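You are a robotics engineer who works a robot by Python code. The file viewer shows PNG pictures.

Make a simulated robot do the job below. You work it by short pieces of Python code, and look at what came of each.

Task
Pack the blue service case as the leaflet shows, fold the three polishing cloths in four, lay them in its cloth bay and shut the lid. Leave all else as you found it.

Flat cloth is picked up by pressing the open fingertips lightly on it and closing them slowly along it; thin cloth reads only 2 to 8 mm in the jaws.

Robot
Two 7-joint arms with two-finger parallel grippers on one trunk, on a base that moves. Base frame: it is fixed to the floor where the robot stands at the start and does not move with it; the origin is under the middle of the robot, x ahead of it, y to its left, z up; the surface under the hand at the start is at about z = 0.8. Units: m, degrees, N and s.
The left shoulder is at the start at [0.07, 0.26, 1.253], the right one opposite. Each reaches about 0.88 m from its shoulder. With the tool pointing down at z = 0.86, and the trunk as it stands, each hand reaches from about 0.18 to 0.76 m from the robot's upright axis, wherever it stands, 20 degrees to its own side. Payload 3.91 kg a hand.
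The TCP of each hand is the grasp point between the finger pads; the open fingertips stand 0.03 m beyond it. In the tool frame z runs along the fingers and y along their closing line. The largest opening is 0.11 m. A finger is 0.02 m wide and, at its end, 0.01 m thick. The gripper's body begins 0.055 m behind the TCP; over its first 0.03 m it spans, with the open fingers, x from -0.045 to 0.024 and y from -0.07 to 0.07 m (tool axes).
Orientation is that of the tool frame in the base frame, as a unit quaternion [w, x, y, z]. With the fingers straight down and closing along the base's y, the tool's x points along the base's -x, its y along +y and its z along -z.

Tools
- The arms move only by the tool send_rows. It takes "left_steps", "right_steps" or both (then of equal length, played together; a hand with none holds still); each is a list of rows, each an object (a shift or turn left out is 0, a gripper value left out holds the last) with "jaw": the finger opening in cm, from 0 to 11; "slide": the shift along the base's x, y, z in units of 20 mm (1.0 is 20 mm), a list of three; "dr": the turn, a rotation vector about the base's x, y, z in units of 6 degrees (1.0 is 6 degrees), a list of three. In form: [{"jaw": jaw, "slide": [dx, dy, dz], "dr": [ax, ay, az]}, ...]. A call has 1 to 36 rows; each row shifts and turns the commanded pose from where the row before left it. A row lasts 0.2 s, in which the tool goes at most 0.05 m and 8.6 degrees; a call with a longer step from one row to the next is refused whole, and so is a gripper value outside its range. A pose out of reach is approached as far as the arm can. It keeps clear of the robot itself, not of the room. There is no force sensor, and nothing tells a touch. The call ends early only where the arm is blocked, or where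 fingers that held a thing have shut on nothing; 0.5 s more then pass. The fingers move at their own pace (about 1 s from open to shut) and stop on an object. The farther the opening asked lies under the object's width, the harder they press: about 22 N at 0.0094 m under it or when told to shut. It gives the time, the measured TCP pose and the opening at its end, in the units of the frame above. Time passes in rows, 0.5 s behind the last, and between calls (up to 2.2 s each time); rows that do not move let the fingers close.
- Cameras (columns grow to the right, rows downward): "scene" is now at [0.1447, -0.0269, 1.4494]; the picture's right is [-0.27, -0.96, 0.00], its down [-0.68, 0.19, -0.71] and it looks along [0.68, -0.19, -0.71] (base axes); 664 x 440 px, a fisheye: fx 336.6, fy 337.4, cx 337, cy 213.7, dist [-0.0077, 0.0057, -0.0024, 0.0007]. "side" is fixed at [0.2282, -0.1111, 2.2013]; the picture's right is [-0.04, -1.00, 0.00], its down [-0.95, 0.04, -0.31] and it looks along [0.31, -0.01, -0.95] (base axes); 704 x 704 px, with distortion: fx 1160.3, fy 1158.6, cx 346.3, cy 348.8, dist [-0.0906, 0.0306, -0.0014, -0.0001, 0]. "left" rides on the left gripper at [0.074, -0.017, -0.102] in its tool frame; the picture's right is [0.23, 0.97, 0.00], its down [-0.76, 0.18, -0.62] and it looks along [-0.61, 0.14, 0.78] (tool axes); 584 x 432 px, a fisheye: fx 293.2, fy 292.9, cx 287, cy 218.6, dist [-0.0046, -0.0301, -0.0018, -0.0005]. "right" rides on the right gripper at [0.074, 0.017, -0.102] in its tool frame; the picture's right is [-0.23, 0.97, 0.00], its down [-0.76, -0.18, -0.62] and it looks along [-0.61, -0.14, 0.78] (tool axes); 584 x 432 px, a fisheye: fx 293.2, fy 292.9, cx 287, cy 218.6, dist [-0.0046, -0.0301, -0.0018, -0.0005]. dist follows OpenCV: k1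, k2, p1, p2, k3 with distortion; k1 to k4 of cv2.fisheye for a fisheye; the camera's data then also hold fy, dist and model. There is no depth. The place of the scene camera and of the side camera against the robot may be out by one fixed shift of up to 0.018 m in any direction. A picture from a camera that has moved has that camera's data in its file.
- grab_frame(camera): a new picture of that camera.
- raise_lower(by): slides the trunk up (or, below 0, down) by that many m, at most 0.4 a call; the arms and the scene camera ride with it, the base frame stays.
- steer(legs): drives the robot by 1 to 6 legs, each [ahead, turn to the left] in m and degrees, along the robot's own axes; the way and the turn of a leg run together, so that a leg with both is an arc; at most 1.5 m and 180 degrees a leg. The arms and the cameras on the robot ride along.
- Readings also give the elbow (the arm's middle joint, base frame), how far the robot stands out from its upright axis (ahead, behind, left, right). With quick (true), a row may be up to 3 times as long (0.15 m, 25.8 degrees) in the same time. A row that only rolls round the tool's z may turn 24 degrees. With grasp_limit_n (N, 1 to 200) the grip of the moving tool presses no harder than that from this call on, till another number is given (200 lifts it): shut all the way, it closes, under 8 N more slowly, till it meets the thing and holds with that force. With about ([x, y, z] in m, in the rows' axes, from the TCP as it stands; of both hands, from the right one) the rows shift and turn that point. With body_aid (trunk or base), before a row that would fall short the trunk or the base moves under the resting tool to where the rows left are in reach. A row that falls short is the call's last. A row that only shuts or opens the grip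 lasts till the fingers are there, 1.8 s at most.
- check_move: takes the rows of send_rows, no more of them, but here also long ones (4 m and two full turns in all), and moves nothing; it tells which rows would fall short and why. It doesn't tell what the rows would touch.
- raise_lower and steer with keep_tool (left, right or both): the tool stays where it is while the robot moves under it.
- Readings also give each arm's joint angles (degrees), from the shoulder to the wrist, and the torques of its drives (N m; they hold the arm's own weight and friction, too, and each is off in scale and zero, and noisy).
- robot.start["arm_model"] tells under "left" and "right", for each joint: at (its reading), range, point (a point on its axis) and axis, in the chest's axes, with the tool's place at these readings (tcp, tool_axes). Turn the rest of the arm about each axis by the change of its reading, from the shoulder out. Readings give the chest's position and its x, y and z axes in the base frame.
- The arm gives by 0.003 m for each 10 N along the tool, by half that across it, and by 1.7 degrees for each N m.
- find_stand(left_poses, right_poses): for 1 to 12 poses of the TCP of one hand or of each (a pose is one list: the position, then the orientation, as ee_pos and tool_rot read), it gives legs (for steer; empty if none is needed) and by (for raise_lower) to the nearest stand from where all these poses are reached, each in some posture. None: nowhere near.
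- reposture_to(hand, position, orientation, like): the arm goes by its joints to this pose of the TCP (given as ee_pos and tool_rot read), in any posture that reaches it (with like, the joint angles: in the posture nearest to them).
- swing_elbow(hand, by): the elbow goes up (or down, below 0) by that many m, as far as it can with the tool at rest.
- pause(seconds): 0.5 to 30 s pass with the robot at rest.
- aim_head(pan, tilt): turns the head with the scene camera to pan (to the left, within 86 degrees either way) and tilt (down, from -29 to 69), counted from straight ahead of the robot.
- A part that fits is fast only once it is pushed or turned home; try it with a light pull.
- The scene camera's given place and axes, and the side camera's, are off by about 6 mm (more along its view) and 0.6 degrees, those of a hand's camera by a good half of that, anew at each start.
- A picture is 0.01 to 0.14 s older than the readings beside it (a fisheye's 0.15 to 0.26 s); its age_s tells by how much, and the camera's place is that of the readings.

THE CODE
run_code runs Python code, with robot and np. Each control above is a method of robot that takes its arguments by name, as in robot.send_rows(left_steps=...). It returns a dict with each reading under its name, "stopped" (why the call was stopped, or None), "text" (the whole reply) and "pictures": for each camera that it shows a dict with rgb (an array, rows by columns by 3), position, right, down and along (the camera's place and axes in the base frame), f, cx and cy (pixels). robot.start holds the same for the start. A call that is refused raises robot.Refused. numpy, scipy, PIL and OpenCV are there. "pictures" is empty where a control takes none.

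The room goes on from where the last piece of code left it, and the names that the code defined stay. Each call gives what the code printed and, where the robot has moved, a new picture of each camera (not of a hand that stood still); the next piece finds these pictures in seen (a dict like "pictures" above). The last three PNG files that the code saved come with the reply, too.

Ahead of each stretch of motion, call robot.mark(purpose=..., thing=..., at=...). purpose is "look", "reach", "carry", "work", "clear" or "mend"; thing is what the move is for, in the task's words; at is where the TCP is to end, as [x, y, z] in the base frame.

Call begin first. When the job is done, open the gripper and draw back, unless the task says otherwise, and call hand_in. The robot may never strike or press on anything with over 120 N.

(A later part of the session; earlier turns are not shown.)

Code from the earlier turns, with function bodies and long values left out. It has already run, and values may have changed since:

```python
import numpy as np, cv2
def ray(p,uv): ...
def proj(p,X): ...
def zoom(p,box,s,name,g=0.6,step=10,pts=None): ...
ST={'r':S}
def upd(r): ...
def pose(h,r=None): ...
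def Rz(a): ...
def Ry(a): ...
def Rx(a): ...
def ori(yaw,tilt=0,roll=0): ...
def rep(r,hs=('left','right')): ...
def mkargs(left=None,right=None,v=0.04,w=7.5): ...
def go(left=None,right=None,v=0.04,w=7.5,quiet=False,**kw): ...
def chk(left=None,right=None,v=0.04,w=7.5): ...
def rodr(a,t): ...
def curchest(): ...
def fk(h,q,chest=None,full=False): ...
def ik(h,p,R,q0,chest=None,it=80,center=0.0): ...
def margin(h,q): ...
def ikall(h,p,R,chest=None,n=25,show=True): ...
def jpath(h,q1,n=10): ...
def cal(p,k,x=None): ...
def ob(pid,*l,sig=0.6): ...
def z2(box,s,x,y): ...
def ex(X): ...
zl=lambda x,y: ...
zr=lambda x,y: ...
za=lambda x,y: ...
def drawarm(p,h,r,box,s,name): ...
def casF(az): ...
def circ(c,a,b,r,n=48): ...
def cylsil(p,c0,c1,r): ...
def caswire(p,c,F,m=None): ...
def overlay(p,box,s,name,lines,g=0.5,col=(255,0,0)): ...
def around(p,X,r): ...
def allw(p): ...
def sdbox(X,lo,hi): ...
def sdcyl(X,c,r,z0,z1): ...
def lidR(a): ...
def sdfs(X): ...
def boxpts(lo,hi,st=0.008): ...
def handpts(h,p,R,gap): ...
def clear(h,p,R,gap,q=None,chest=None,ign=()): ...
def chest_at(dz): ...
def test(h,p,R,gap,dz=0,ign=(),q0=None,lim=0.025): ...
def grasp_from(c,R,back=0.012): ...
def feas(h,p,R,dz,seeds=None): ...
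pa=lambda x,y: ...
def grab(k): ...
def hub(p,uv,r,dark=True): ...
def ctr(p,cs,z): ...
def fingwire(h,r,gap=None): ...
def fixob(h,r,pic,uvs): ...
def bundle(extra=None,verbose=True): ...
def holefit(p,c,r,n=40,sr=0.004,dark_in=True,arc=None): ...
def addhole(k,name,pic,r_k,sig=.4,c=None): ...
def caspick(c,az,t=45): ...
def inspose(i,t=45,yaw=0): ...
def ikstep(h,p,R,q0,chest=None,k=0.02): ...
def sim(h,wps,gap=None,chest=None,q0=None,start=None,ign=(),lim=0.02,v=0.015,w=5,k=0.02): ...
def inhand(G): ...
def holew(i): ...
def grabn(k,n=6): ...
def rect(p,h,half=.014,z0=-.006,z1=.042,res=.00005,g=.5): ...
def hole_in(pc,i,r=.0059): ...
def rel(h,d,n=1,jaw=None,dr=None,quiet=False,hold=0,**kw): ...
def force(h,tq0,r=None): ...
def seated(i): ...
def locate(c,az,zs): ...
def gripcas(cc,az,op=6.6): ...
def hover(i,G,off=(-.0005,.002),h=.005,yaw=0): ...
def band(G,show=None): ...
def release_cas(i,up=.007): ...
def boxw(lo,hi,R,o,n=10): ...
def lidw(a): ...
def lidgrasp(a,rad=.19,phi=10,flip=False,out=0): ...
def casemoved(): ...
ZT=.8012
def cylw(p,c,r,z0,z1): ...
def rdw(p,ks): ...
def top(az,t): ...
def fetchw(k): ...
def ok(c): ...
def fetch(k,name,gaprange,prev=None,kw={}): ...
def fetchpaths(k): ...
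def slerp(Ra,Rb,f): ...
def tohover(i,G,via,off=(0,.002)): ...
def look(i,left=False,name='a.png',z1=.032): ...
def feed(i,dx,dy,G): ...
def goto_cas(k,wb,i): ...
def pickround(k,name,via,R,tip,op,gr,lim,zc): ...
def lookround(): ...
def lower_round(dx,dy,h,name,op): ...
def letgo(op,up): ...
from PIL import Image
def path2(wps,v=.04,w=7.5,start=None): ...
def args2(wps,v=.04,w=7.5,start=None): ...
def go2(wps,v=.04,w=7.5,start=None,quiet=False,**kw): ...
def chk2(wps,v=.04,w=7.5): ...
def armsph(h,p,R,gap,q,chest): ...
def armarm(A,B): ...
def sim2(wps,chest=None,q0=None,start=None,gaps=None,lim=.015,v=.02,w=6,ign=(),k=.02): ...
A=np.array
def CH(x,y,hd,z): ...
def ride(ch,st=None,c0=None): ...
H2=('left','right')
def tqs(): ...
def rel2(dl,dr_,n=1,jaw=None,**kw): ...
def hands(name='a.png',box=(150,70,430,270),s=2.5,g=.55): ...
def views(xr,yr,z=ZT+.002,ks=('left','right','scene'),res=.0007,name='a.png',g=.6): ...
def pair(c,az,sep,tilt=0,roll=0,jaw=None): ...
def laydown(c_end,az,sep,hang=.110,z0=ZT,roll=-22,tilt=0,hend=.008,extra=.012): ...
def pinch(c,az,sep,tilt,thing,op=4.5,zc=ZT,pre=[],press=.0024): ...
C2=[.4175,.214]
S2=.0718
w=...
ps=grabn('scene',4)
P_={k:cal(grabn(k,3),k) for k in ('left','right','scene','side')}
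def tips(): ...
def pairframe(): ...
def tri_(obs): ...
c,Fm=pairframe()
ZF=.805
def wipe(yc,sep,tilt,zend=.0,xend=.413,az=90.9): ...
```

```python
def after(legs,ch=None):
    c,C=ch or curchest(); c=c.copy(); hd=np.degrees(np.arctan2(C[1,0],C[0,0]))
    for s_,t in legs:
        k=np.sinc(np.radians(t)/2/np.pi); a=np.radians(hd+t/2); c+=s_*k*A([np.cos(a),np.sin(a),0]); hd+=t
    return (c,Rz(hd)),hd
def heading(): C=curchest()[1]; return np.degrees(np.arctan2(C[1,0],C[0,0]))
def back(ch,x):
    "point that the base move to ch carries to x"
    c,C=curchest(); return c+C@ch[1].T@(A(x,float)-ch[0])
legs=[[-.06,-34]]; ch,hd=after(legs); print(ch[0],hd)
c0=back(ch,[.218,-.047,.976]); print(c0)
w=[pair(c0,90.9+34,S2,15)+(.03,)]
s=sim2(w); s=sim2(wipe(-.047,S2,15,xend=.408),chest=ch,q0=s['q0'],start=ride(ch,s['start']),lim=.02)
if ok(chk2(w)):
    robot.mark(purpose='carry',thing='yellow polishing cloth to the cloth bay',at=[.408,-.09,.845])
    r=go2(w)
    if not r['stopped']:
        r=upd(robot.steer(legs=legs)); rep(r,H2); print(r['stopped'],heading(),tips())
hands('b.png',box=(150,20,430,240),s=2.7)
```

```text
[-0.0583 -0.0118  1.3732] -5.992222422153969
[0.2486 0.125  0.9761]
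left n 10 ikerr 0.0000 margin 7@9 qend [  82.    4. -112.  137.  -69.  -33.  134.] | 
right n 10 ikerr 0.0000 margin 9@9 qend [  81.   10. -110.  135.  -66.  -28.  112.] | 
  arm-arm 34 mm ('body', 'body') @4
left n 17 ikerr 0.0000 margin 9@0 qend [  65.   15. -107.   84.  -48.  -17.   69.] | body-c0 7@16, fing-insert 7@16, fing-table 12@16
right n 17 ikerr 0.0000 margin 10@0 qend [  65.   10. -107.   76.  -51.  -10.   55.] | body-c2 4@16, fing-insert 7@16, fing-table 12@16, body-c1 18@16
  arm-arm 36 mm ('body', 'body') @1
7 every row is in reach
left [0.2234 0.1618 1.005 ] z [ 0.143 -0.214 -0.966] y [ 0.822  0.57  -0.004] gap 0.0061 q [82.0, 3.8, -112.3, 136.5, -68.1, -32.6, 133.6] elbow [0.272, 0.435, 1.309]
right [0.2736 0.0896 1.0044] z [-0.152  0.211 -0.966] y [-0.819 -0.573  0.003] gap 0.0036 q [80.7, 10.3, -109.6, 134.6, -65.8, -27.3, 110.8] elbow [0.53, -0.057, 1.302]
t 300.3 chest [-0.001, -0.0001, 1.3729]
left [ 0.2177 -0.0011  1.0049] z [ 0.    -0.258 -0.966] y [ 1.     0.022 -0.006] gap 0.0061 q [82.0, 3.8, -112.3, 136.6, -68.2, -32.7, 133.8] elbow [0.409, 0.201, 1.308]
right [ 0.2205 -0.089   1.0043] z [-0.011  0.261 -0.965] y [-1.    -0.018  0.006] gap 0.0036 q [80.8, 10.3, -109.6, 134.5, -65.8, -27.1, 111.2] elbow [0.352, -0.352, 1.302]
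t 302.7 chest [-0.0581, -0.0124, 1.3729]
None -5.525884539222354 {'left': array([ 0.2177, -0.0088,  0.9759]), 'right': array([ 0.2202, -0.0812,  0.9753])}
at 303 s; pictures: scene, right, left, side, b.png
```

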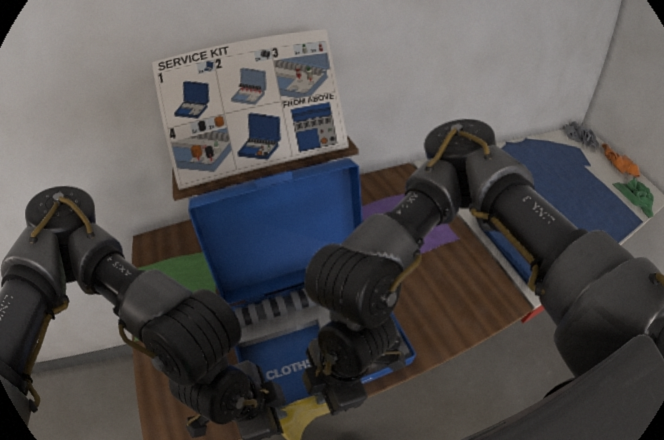

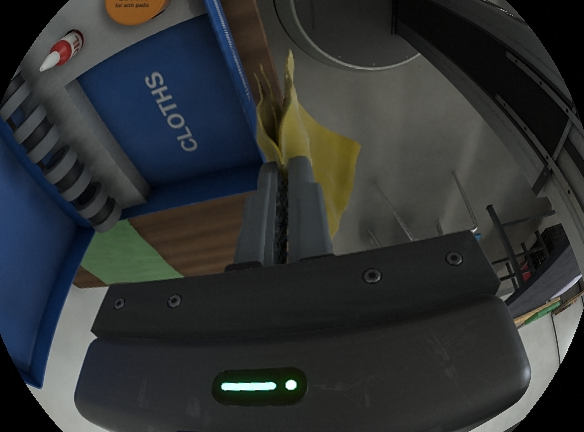

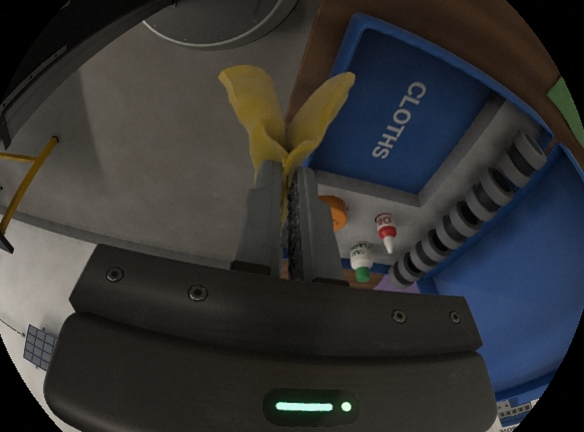

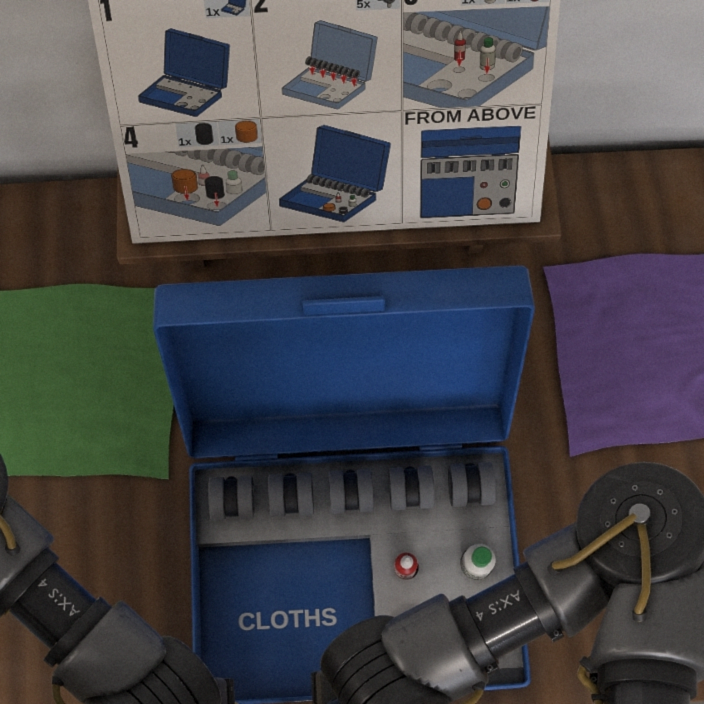

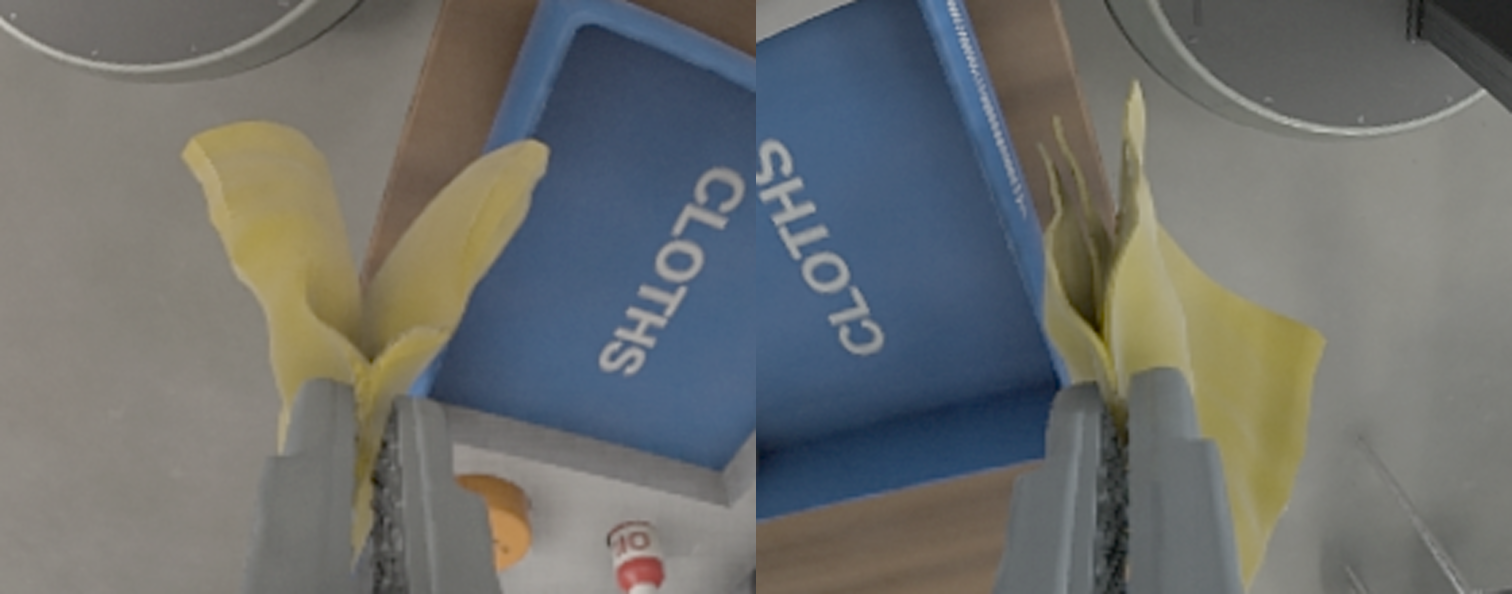

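```python
w=wipe(-.047,S2,15,xend=.408); w[0]=pair([.206,-.047,.952],90.9,S2,15)+(.025,); w[1]=pair([.214,-.047,.919],90.9,S2,15)+(.016,)
s=sim2(w)
if ok(chk2(w)):
    robot.mark(purpose='carry',thing='yellow polishing cloth into the cloth bay',at=w[-1][1][0].tolist())
    r=go2(w)
P_=views((.24,.50),(-.19,.09),z=ZF+.004,res=.0006); hands('b.png',box=(100,60,480,270),s=2)
```

```text
left n 17 ikerr 0.0000 margin 8@0 qend [  65.   15. -107.   83.  -48.  -17.   69.] | body-c0 7@16, fing-insert 7@16, fing-table 12@16
right n 17 ikerr 0.0000 margin 10@0 qend [  65.   10. -107.   76.  -51.  -11.   56.] | body-c2 4@16, fing-insert 7@16, fing-table 12@16
  arm-arm 36 mm ('body', 'body') @1
22 every row is in reach
left [ 0.4074 -0.0031  0.8449] z [-0.005 -0.259 -0.966] y [ 1.     0.012 -0.009] gap 0.0068 q [67.9, 13.3, -113.3, 83.7, -44.6, -13.7, 72.1] elbow [0.384, 0.266, 1.222]
right [ 0.4083 -0.0896  0.8451] z [-0.008  0.258 -0.966] y [-1.    -0.022  0.003] gap 0.004 q [67.6, 9.4, -111.6, 77.0, -47.5, -8.3, 58.2] elbow [0.327, -0.344, 1.219]
t 308.0 chest [-0.0583, -0.0116, 1.3736]
at 308 s; pictures: scene, right, left, side, a.png, b.png
```

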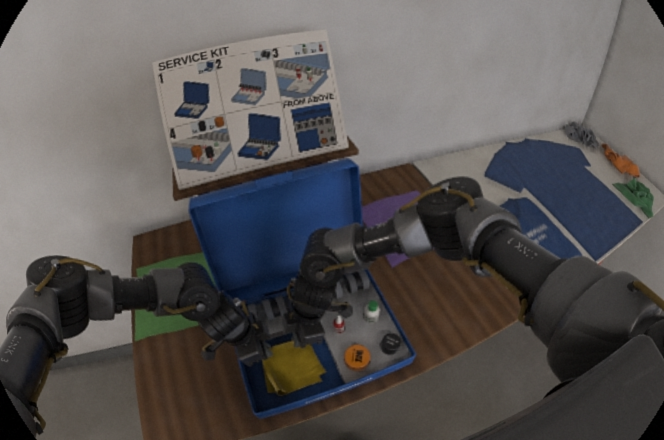

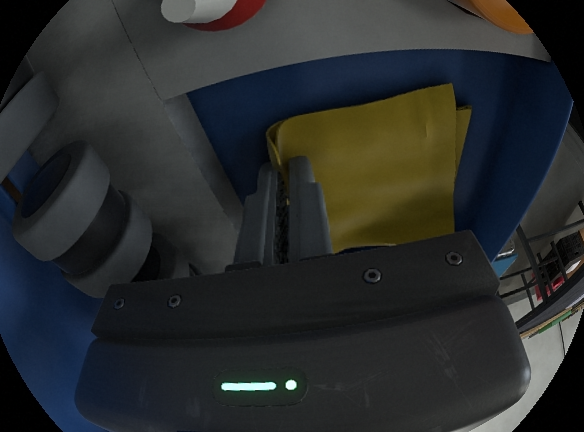

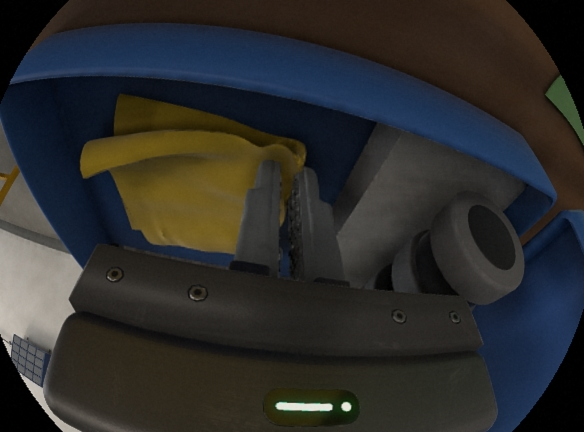

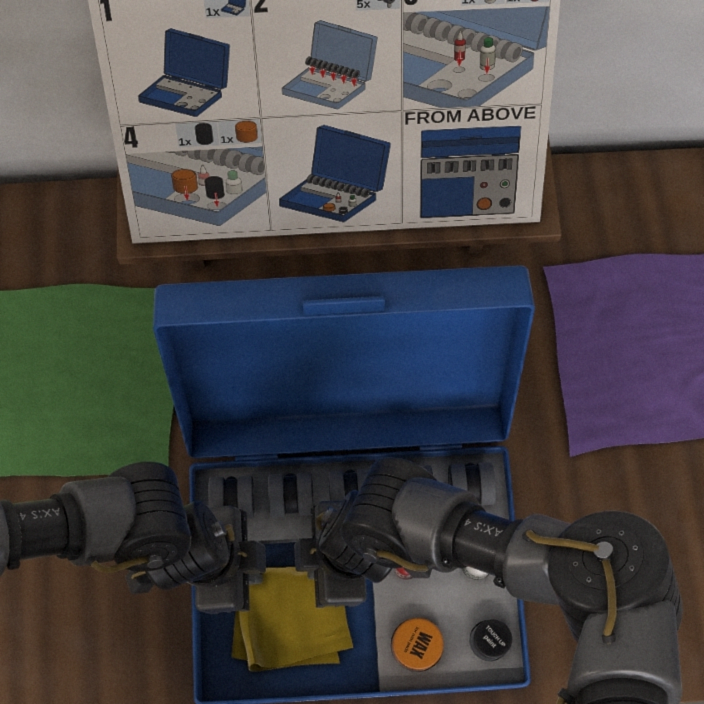

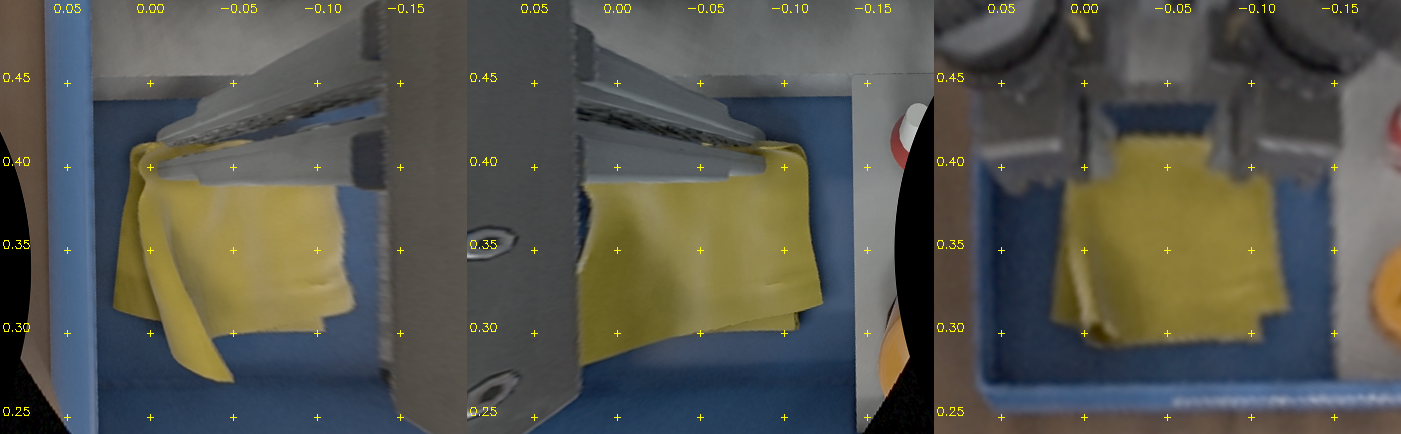

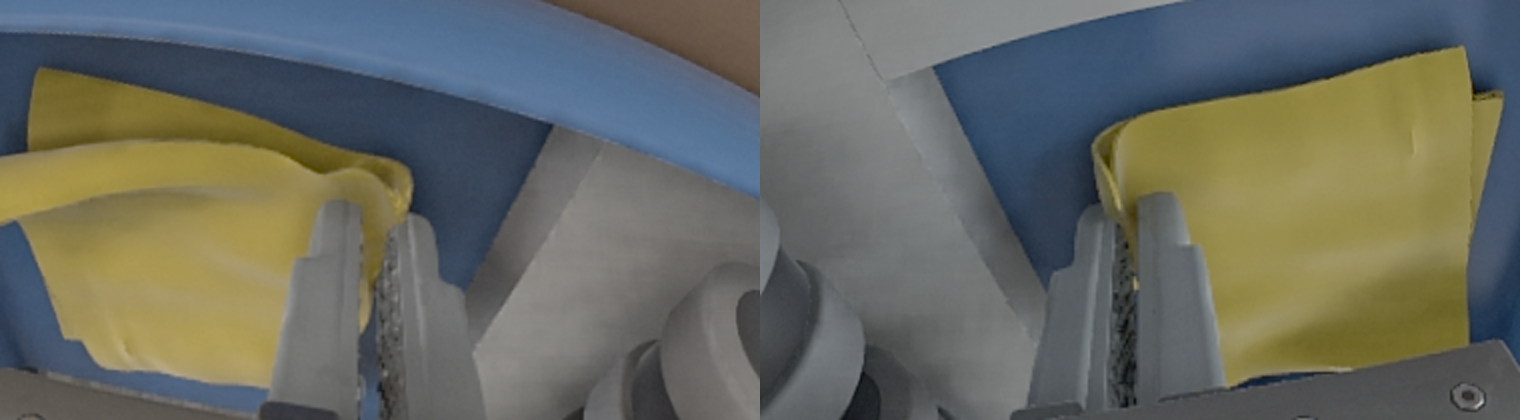

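```python
w=[pair([.416,-.047,.828],90.9,S2,15)+(.008,),pair([.412,-.047,.868],90.9,S2+.01,15)+(.025,)]
s=sim2(w,gaps={'left':.024,'right':.024})
if ok(chk2(w)):
    robot.mark(purpose='clear',thing='yellow polishing cloth',at=w[-1][1][0].tolist())
    r=upd(robot.send_rows(left_steps=[{'jaw':2.4}],right_steps=[{'jaw':2.4}]))
    r=go2(w)
P_=views((.24,.50),(-.19,.09),z=ZF+.004,res=.0006); hands('b.png',box=(100,60,480,270),s=2)
```

```text
left n 4 ikerr 0.0000 margin 33@3 qend [  72.   16. -108.   92.  -51.  -15.   76.] | fing-insert 3@0
right n 4 ikerr 0.0000 margin 30@3 qend [  72.   13. -107.   85.  -54.   -9.   62.] | fing-insert 3@0
  arm-arm 36 mm ('body', 'body') @0
4 every row is in reach
left [0.4113 0.002  0.8972] z [ 0.007 -0.259 -0.966] y [1.    0.02  0.002] gap 0.0238 q [72.7, 16.2, -110.1, 92.2, -50.1, -14.9, 77.6] elbow [0.394, 0.284, 1.253]
right [ 0.4132 -0.0956  0.8975] z [-0.004  0.258 -0.966] y [-1.    -0.012  0.001] gap 0.0238 q [72.4, 12.3, -108.1, 85.0, -52.8, -8.8, 63.3] elbow [0.336, -0.363, 1.251]
t 310.1 chest [-0.0579, -0.0118, 1.3735]
at 310 s; pictures: scene, right, left, side, a.png, b.png
```

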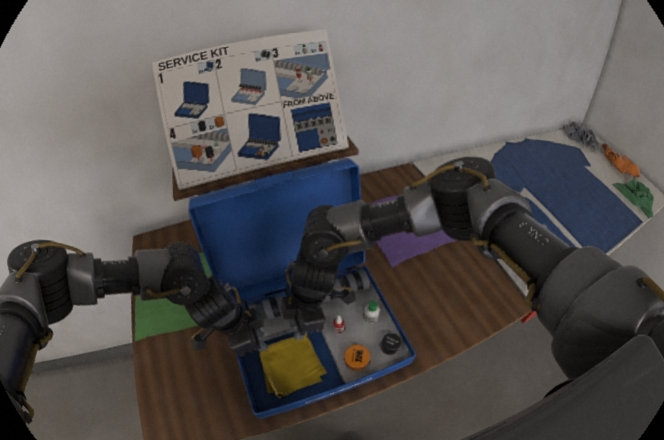

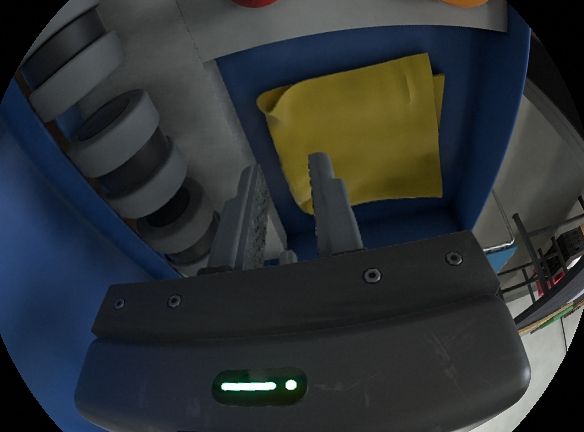

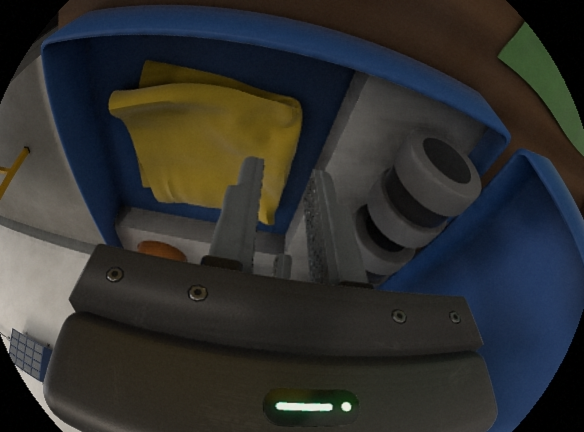

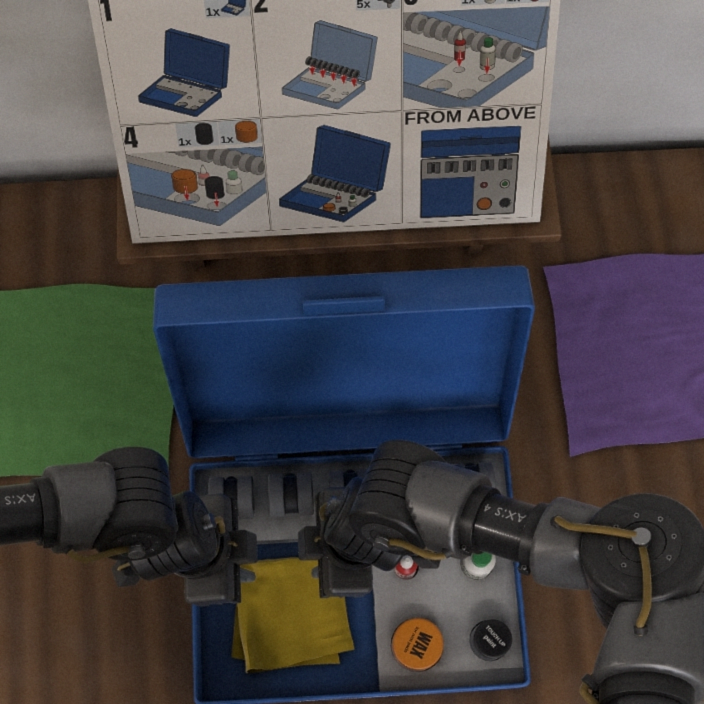

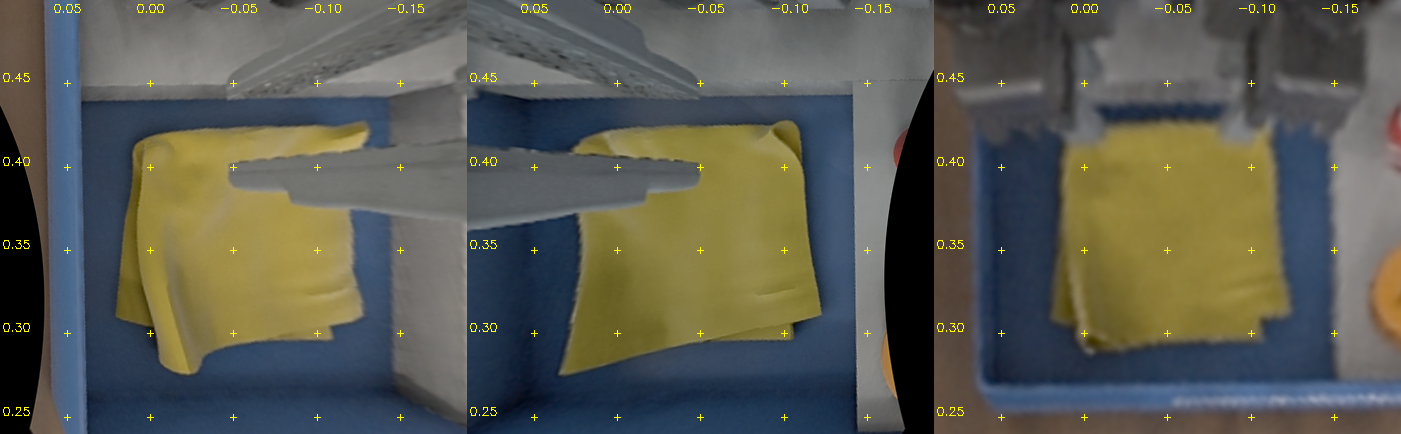

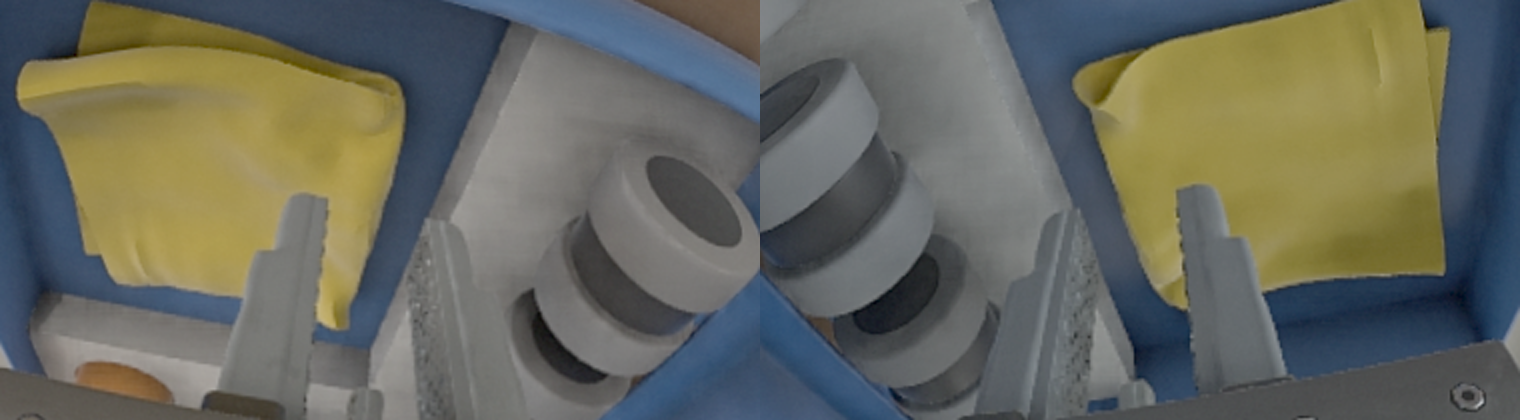

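```python
P_['side']=cal(grabn('side',3),'side')
print(tri_({'left':(110,104),'right':(442,197),'side':(250,670)}))
zoom(P_['side'],(210,540,380,690),6,'a.png',g=.6)
# green: feasibility of pinching its midline directly
def stand_test(w,ch,seeds=None,lim=.02):
    q0={}; st={}
    for i,h in enumerate(H2):
        p,R=w[0][i][:2]; best=None
        for q7 in (-110,0,110):
            q,e=ik(h,A(p),R,[80,20,-110,70,-55,0,q7],ch,it=70,center=.3)
            sc=(e>1e-3,-margin(h,q))
            if best is None or sc<best[0]: best=(sc,q)
        q0[h]=best[1]; st[h]=(A(p),R)
    return sim2(w,chest=ch,q0=q0,start=st,gaps={h:.045 for h in H2},lim=lim)
def duo(pL,RL,pR,RR,jaw=None): return ((A(pL,float)-RL[:,2]*.03,RL,jaw),(A(pR,float)-RR[:,2]*.03,RR,jaw))
for bx,by,hd,cz in ((.05,0,15,1.2),(.10,.02,15,1.25),(.10,.02,22,1.25),(.10,.02,8,1.25)):
  for t in (0,15):
    print('== crease along x',bx,hd,cz,'tilt',t); ch=CH(bx,by,hd,cz)
    f=lambda z:duo([.757,.21,ZT+z],top(0,t) if False else Ry(-t)@ori(-180),[.56,.214,ZT+z],Ry(-t)@ori(0))
    stand_test([f(.05),f(0),f(.13)],ch)
```

```text
(array([ 0.2933, -0.0024,  0.8337]), [np.float64(3.1), np.float64(2.4), np.float64(2.3)])
== crease along x 0.05 15 1.2 tilt 0
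left n 11 ikerr 0.0607 margin 0@0 qend [ 101.  -17. -147.   32.  -47.   56.  -34.] | fing-table 0@3
right n 11 ikerr 0.0000 margin 1@3 qend [ 112.  -19. -129.   68.  -52.   35. -163.] | fing-table 0@3
  arm-arm -114 mm ('fore', 'j5') @9
== crease along x 0.05 15 1.2 tilt 15
left n 11 ikerr 0.0080 margin 0@1 qend [  98.  -17. -138.   27.  -55.   38.  -45.] | fing-table -3@3
right n 11 ikerr 0.0000 margin 2@3 qend [ 110.  -18. -119.   77.  -65.   12. -160.] | fing-table -3@3
  arm-arm -112 mm ('fore', 'j5') @10
== crease along x 0.1 15 1.25 tilt 0
left n 11 ikerr 0.0338 margin 0@0 qend [  92.  -23. -147.   20.  -61.   53.  -48.] | fing-table 0@3, j5-shelf 10@0
right n 11 ikerr 0.0000 margin 5@3 qend [ 105.  -15. -120.   80.  -59.   20. -159.] | fing-table 0@3
  arm-arm -109 mm ('fore', 'j5') @10
== crease along x 0.1 15 1.25 tilt 15
left n 11 ikerr 0.0000 margin 9@10 qend [ 87.  -5. -90.  44. -75. -11. -58.] | fing-table -3@3
right n 11 ikerr 0.0000 margin 3@3 qend [ 102.  -17. -114.   87.  -70.    0. -151.] | fing-table -3@3
  arm-arm -57 mm ('fore', 'j5') @3
== crease along x 0.1 22 1.25 tilt 0
left n 11 ikerr 0.0594 margin 0@0 qend [  98.  -23. -147.   37.  -43.   48.  -32.] | fing-table 0@3
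right n 11 ikerr 0.0000 margin 13@3 qend [ 104.   -5. -118.   89.  -61.   15. -154.] | fing-table 0@3
  arm-arm -83 mm ('fore', 'j5') @5
== crease along x 0.1 22 1.25 tilt 15
left n 11 ikerr 0.0134 margin 0@0 qend [  96.  -21. -131.   37.  -53.   26.  -41.] | fing-table -3@3
right n 11 ikerr 0.0000 margin 11@3 qend [ 103.   -9. -115.   96.  -70.   -2. -144.] | fing-table -3@3
  arm-arm -78 mm ('fore', 'j5') @10
== crease along x 0.1 8 1.25 tilt 0
left n 11 ikerr 0.0072 margin 0@2 qend [  95.  -10. -134.   34.  -66.   39.  -48.] | fing-table 0@3, j5-shelf 1@2, j5-leaflet 15@5
right n 11 ikerr 0.0144 margin 0@0 qend [ 101.  -23. -116.   68.  -65.   21. -169.] | fing-table 0@3
  arm-arm -86 mm ('fore', 'j5') @2
== crease along x 0.1 8 1.25 tilt 15
left n 11 ikerr 0.0000 margin 11@10 qend [ 90.   8. -98.  62. -73.  -7. -44.] | fing-table -3@3
right n 11 ikerr 0.0054 margin 0@1 qend [  98.  -23. -108.   77.  -76.   -3. -162.] | fing-table -3@3
  arm-arm -8 mm ('fore', 'j5') @1
at 310 s; pictures: a.png
```

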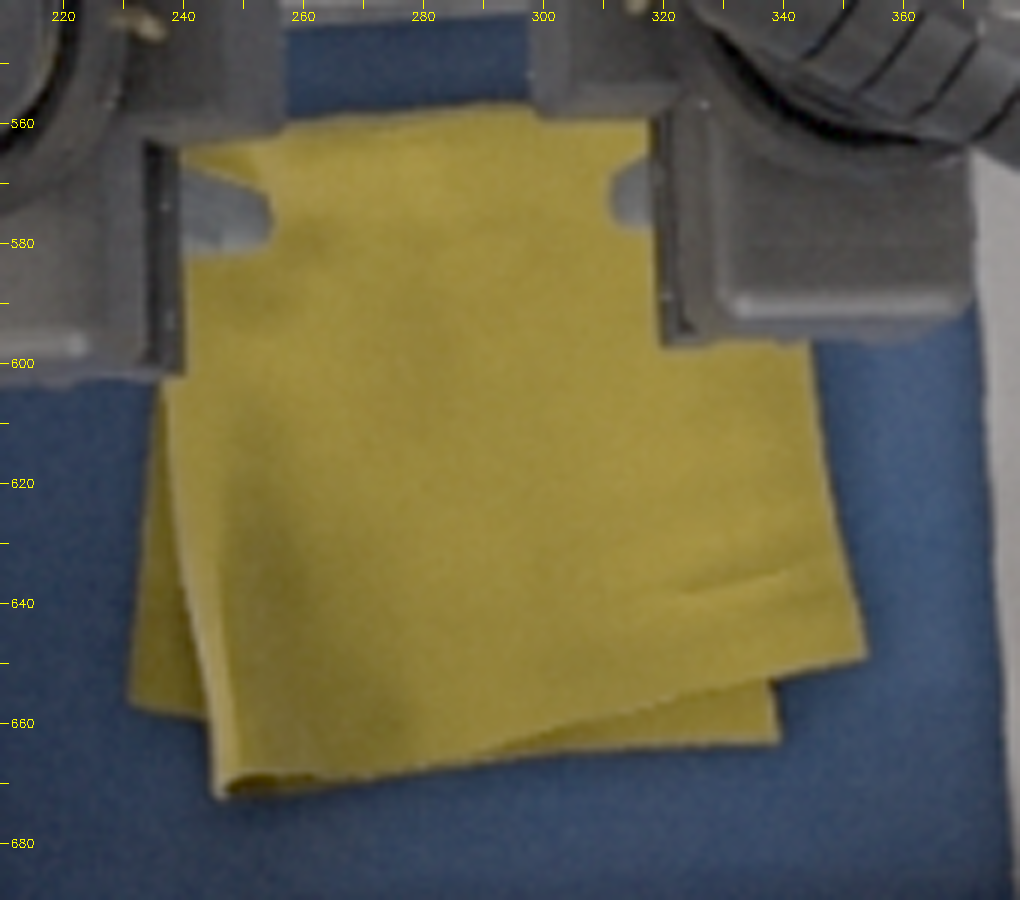

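```python
def tp(p,R,jaw=None): return (A(p,float)-R[:,2]*.03,R,jaw)
RLb=ori(-89,15); RRb=ori(91,15)
legs=[[.06,33.5]]; ch,hd=after(legs); print(ch[0],hd)
dh=hd-heading()
wpat=[(tp([.335,-.024,.845],RLb,3.4),tp([.405,-.135,.905],ori(85,10),3.4),.025),
      (tp([.325,-.012,.823],RLb),tp([.40,-.14,.912],ori(80,8)),.012),
      (tp([.325,.006,.8125],RLb),tp([.398,-.145,.915],ori(77,7)),.008)]
wout=[(tp([.33,.008,.86],RLb),None,.025),(tp(back(ch,[.45,.25,.915]),ori(-25-dh,12),11),tp(back(ch,[.42,.03,.93]),ori(90-dh,5),4.5))]
s=sim2(wpat+wout)
st=ride(ch,s['start'])
for yl,t in ((0,15),(0,20),(-10,20)):
    Rd=ori(yl,t); h0=.0075*np.sin(np.radians(t)); print(yl,t)
    wd=[(tp([.556,.215,ZT+.03],Rd,11),None),(tp([.556,.215,ZT+h0],Rd),None),(tp([.36,.21,ZT+h0],Rd),None),(tp([.37,.215,ZT+.03],Rd,4.5),None),pair([.46,.21,ZT+.05],90,.198),pair([.46,.21,ZT],90,.198)]
    s2=sim2(wd,chest=ch,q0=s['q0'],start=st,gaps=s['gaps'])
```

```text
[ 0.0001 -0.0003  1.3735] 27.974115460777647
left n 20 ikerr 0.0000 margin 18@19 qend [ 73.   8. -98.  84. -66. -20. 109.] | fing-insert 4@8, fing-c0 5@16, fing-table 9@8
right n 20 ikerr 0.0000 margin 15@19 qend [  78.   29. -110.  122.  -69.  -24.  118.] | 
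  arm-arm 50 mm ('body', 'body') @0
0 15
left n 40 ikerr 0.0001 margin 3@8 qend [  67.   -5. -113.   44.  -59.   -2.   25.] | fing-table -1@8
right n 40 ikerr 0.0000 margin 16@0 qend [  67.   12. -113.   81.  -59.  -18.   96.] | fing-table 0@39
  arm-arm 62 mm ('j5', 'j5') @36
0 20
left n 40 ikerr 0.0000 margin 11@8 qend [  67.   -4. -112.   44.  -60.   -2.   24.] | fing-table -1@8
right n 40 ikerr 0.0000 margin 16@0 qend [  67.   12. -113.   81.  -59.  -18.   96.] | fing-table 0@39
  arm-arm 63 mm ('j5', 'j5') @36
-10 20
left n 38 ikerr 0.0000 margin 12@8 qend [  67.   -5. -113.   44.  -60.   -2.   25.] | fing-table -1@8
right n 38 ikerr 0.0000 margin 16@0 qend [  67.   12. -113.   81.  -59.  -18.   96.] | fing-table 0@37
  arm-arm 62 mm ('j5', 'j5') @34
at 310 s; pictures: none, as the robot has not moved
```

```python
wout=[(tp([.33,.008,.87],RLb),None,.025),(tp(back(ch,[.45,.25,.935]),ori(-25-dh,12),11),tp(back(ch,[.42,.03,.935]),ori(90-dh,5),4.5))]
s=sim2(wpat+wout)
if ok(chk2(wpat+wout,w=8)):
    robot.mark(purpose='work',thing='smooth the corner of the yellow polishing cloth',at=wpat[-1][0][0].tolist())
    r=go2(wpat,w=8)
    if not r['stopped']:
        robot.mark(purpose='reach',thing='green polishing cloth',at=[.545,.215,.833])
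        r=go2(wout,w=8)
P_={k:cal(grabn(k,3),k) for k in ('left','right','scene','side')}
a=zoom(P_['side'],(210,540,380,690),4,'a.png',g=.6); b=zoom(P_['scene'],(250,325,345,409),600/84,'a.png',g=.6)
Image.fromarray(np.hstack([a[:600],b[:600]])).save('a.png')
```

```text
left n 20 ikerr 0.0000 margin 16@19 qend [ 75.   8. -98.  87. -68. -19. 112.] | fing-insert 4@8, fing-table 9@8
right n 20 ikerr 0.0000 margin 15@19 qend [  79.   29. -110.  122.  -69.  -24.  119.] | 
  arm-arm 50 mm ('body', 'body') @0
17 every row is in reach
left [0.325  0.0125 0.8412] z [ 0.005 -0.261 -0.965] y [1.   0.02 0.  ] gap 0.0338 q [64.2, 17.1, -114.4, 99.6, -44.6, -27.7, 78.9] elbow [0.371, 0.293, 1.2]
right [ 0.3968 -0.1481  0.9446] z [ 0.025  0.122 -0.992] y [-0.976  0.218  0.002] gap 0.0338 q [78.1, 17.1, -106.9, 97.9, -63.8, -13.5, 85.6] elbow [0.338, -0.395, 1.288]
t 312.5 chest [-0.0577, -0.0117, 1.373]
left [ 0.4529 -0.0449  0.9646] z [ 0.107 -0.174 -0.979] y [0.855 0.519 0.001] gap 0.1102 q [79.1, 7.5, -104.1, 87.6, -63.2, -15.3, 114.4] elbow [0.408, 0.224, 1.294]
right [ 0.307  -0.2202  0.9645] z [ 0.053  0.062 -0.997] y [-0.83   0.557 -0.009] gap 0.0446 q [78.8, 28.3, -109.0, 122.7, -70.3, -24.2, 119.8] elbow [0.309, -0.463, 1.295]
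t 314.4 chest [-0.0573, -0.0109, 1.3727]
at 314 s; pictures: scene, right, left, side, a.png
```

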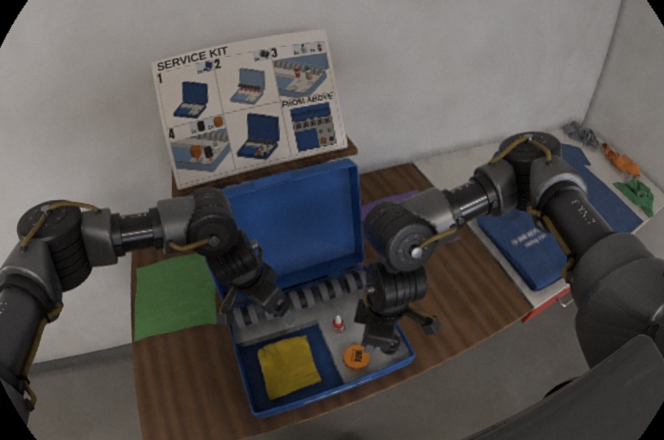

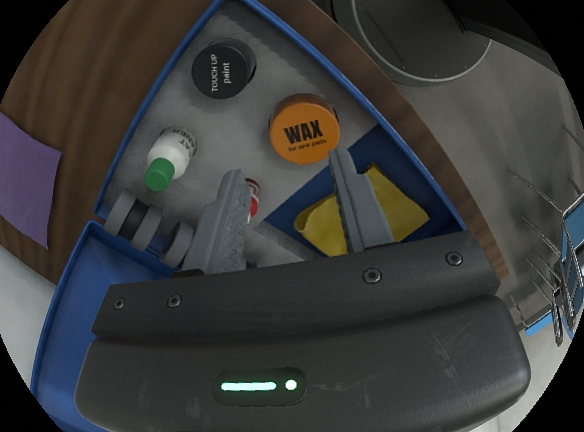

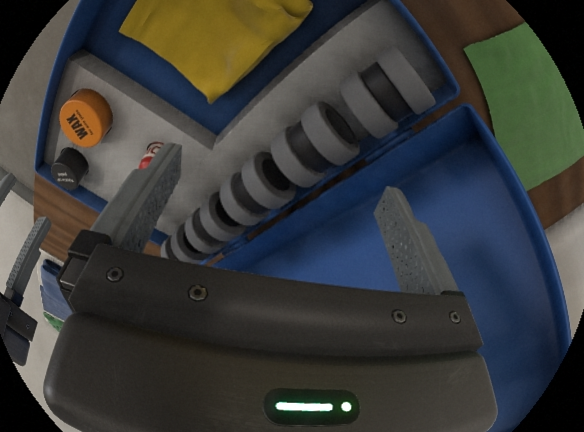

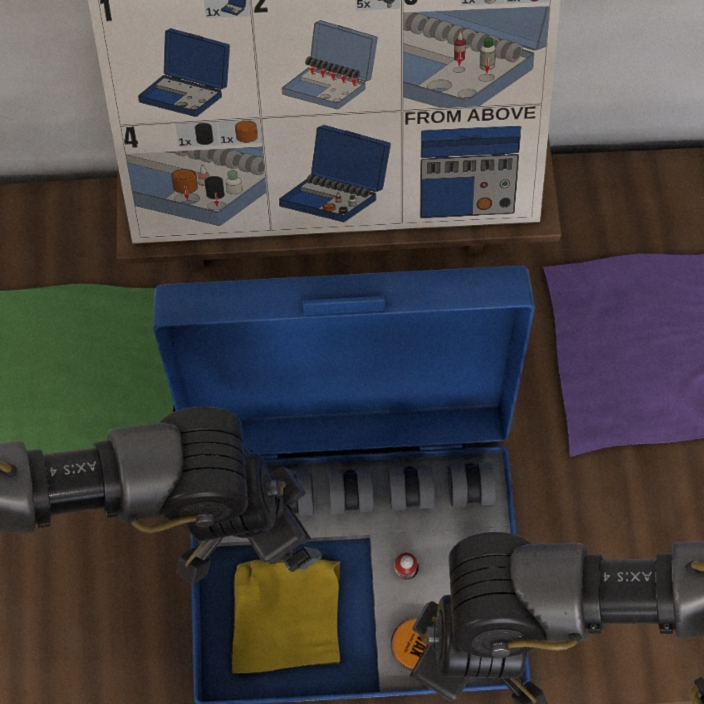

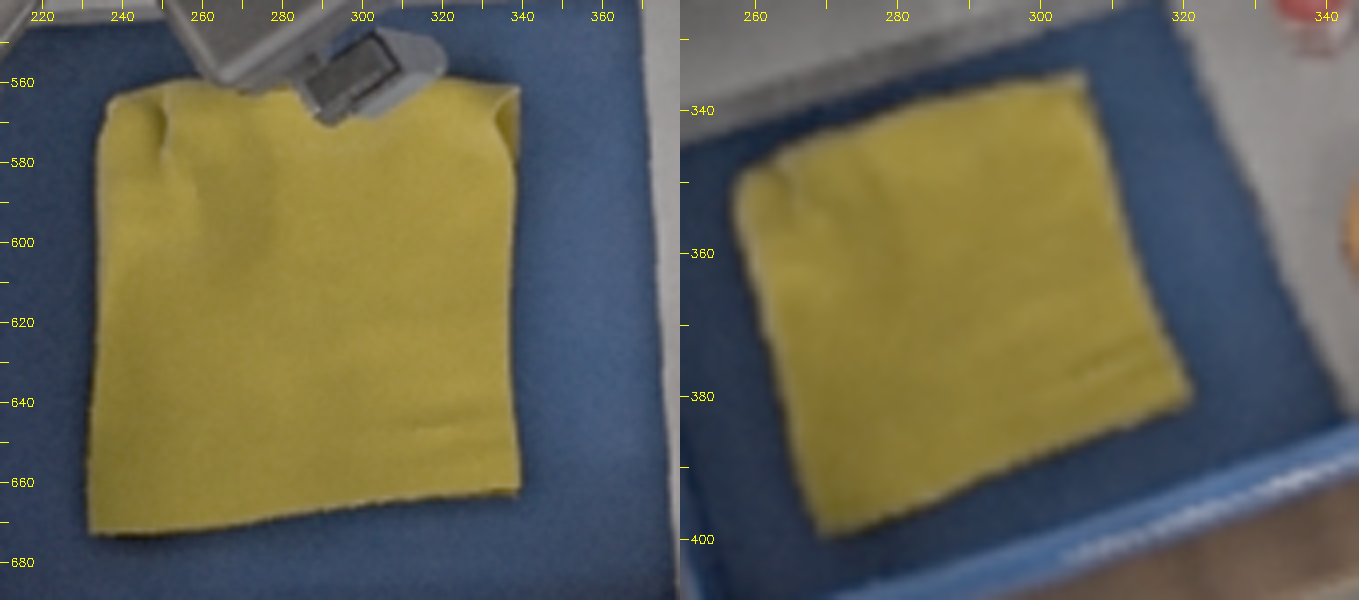

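```python
def ridecheck(legs,n=8):
    m=9; out=[]
    for li,(s_,t) in enumerate(legs):
        for i in range(1,n+1):
            ch,_=after(legs[:li]+[[s_*i/n,t*i/n]]); st=ride(ch)
            for h in H2:
                c=min((round(d*1000),k) for k,d in clear(h,*st[h],ST['r'][h+'_finger_gap'],A(ST['r'][h+'_joint angles']),ch).items()); out.append((c,h,li,i))
    print(sorted(out)[:3]); return sorted(out)[0][0][0]
if ridecheck(legs)>15:
    r=upd(robot.steer(legs=legs)); print(r['stopped'],heading(),curchest()[0],tips())
    Rd=ori(-2,20); h0=.0075*np.sin(np.radians(20))
    w=[(tp([.553,.216,ZT+.04],Rd,11),None),(tp([.557,.216,ZT+h0+.006],Rd),None,.015),(tp([.557,.216,ZT+h0-.0022],Rd),None,.004)]
    s=sim2(w)
    if ok(chk2(w,w=8)):
        r=go2(w,w=8); print(tips(),pose('left')[0]-w[-1][0][0])
P_=views((.50,.82),(.04,.38),ks=('left','scene','side'))
```

```text
[((32, ('fing', 'lid')), 'left', 0, 2), ((46, ('fing', 'c0')), 'left', 0, 1), ((48, ('fing', 'c0')), 'right', 0, 8)]
None 28.105178653114713 [ 0.0004 -0.0016  1.3727] {'left': array([0.449 , 0.2507, 0.9353]), 'right': array([0.4201, 0.0295, 0.9347])}
left n 11 ikerr 0.0000 margin 11@10 qend [  61.  -12. -103.   37.  -43.  -18.  104.] | fing-table -3@10
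right n 11 ikerr 0.0000 margin 14@0 qend [  81.   27. -112.  123.  -67.  -24.  120.] | 
  arm-arm 91 mm ('wrist', 'body') @8
10 every row is in reach
left [0.5468 0.2171 0.8329] z [ 0.343 -0.013 -0.939] y [0.038 0.999 0.001] gap 0.1102 q [61.9, -12.5, -106.5, 38.0, -43.1, -16.2, 107.6] elbow [0.27, 0.313, 1.194]
right [0.4191 0.0274 0.9649] z [ 0.009  0.082 -0.997] y [-1.     0.002 -0.008] gap 0.0446 q [78.7, 28.2, -108.9, 122.6, -70.3, -24.1, 119.7] elbow [0.555, -0.173, 1.295]
t 318.9 chest [-0.0005, -0.0012, 1.3729]
{'left': array([0.5571, 0.2167, 0.8047]), 'right': array([0.4194, 0.0299, 0.935 ])} [0.0001 0.0007 0.0031]
at 319 s; pictures: scene, right, left, side, a.png
```

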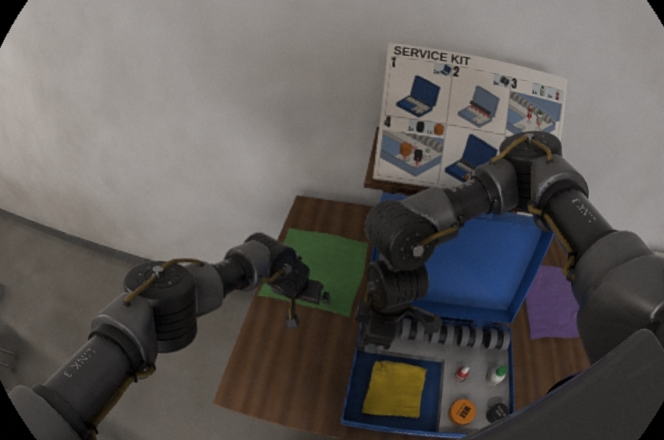

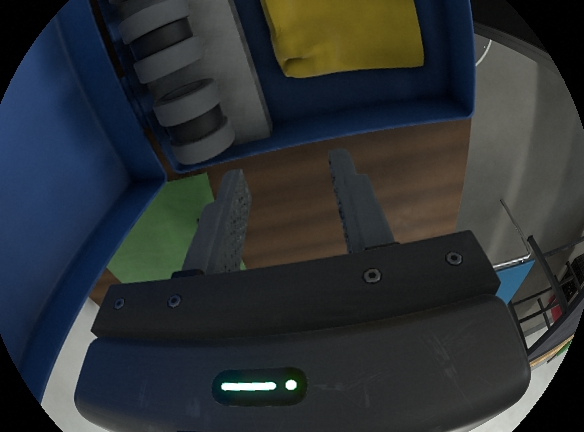

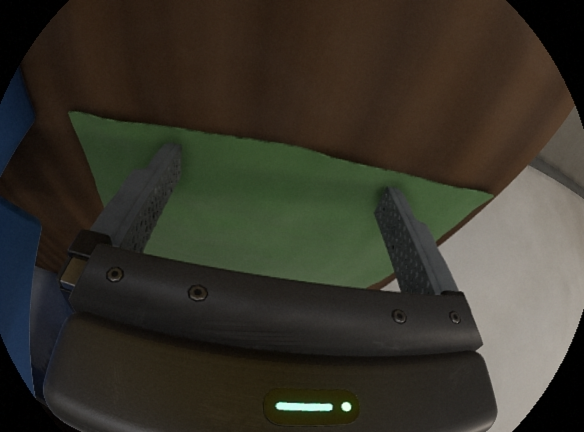

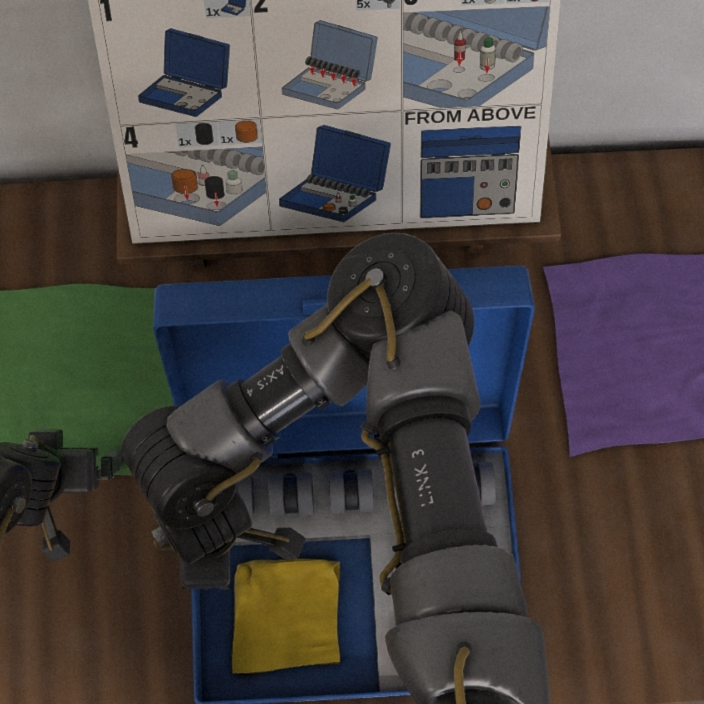

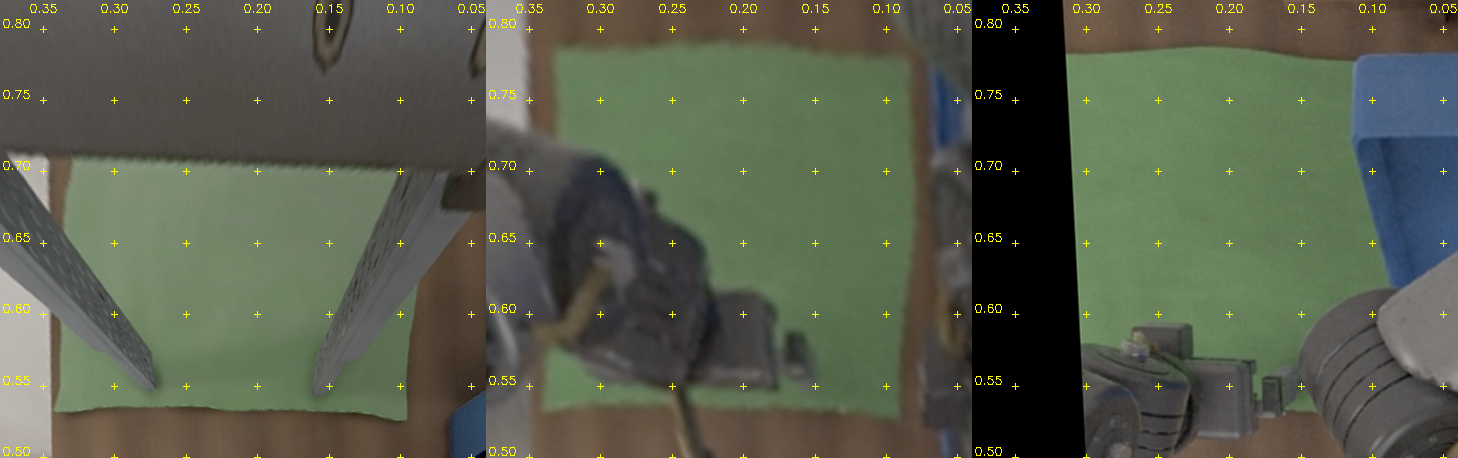

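```python
robot.mark(purpose='work',thing='slide the green polishing cloth closer',at=[.332,.212,.833])
r=rel('left',[-.06,-.0015,.0003],6)
print(tips())
P_=views((.44,.82),(.04,.38),ks=('left','scene','side'))
```

```text
left [0.4875 0.2152 0.8328] z [ 0.346 -0.012 -0.938] y [0.036 0.999 0.   ] gap 0.1102 q [62.4, -2.3, -107.3, 62.9, -44.5, -28.1, 117.7] elbow [0.252, 0.378, 1.19]
t 320.6 chest [-0.0001, -0.0008, 1.3725]
{'left': array([0.4979, 0.2148, 0.8047]), 'right': array([0.4198, 0.0301, 0.9349])}
at 321 s; pictures: scene, left, side, a.png
```

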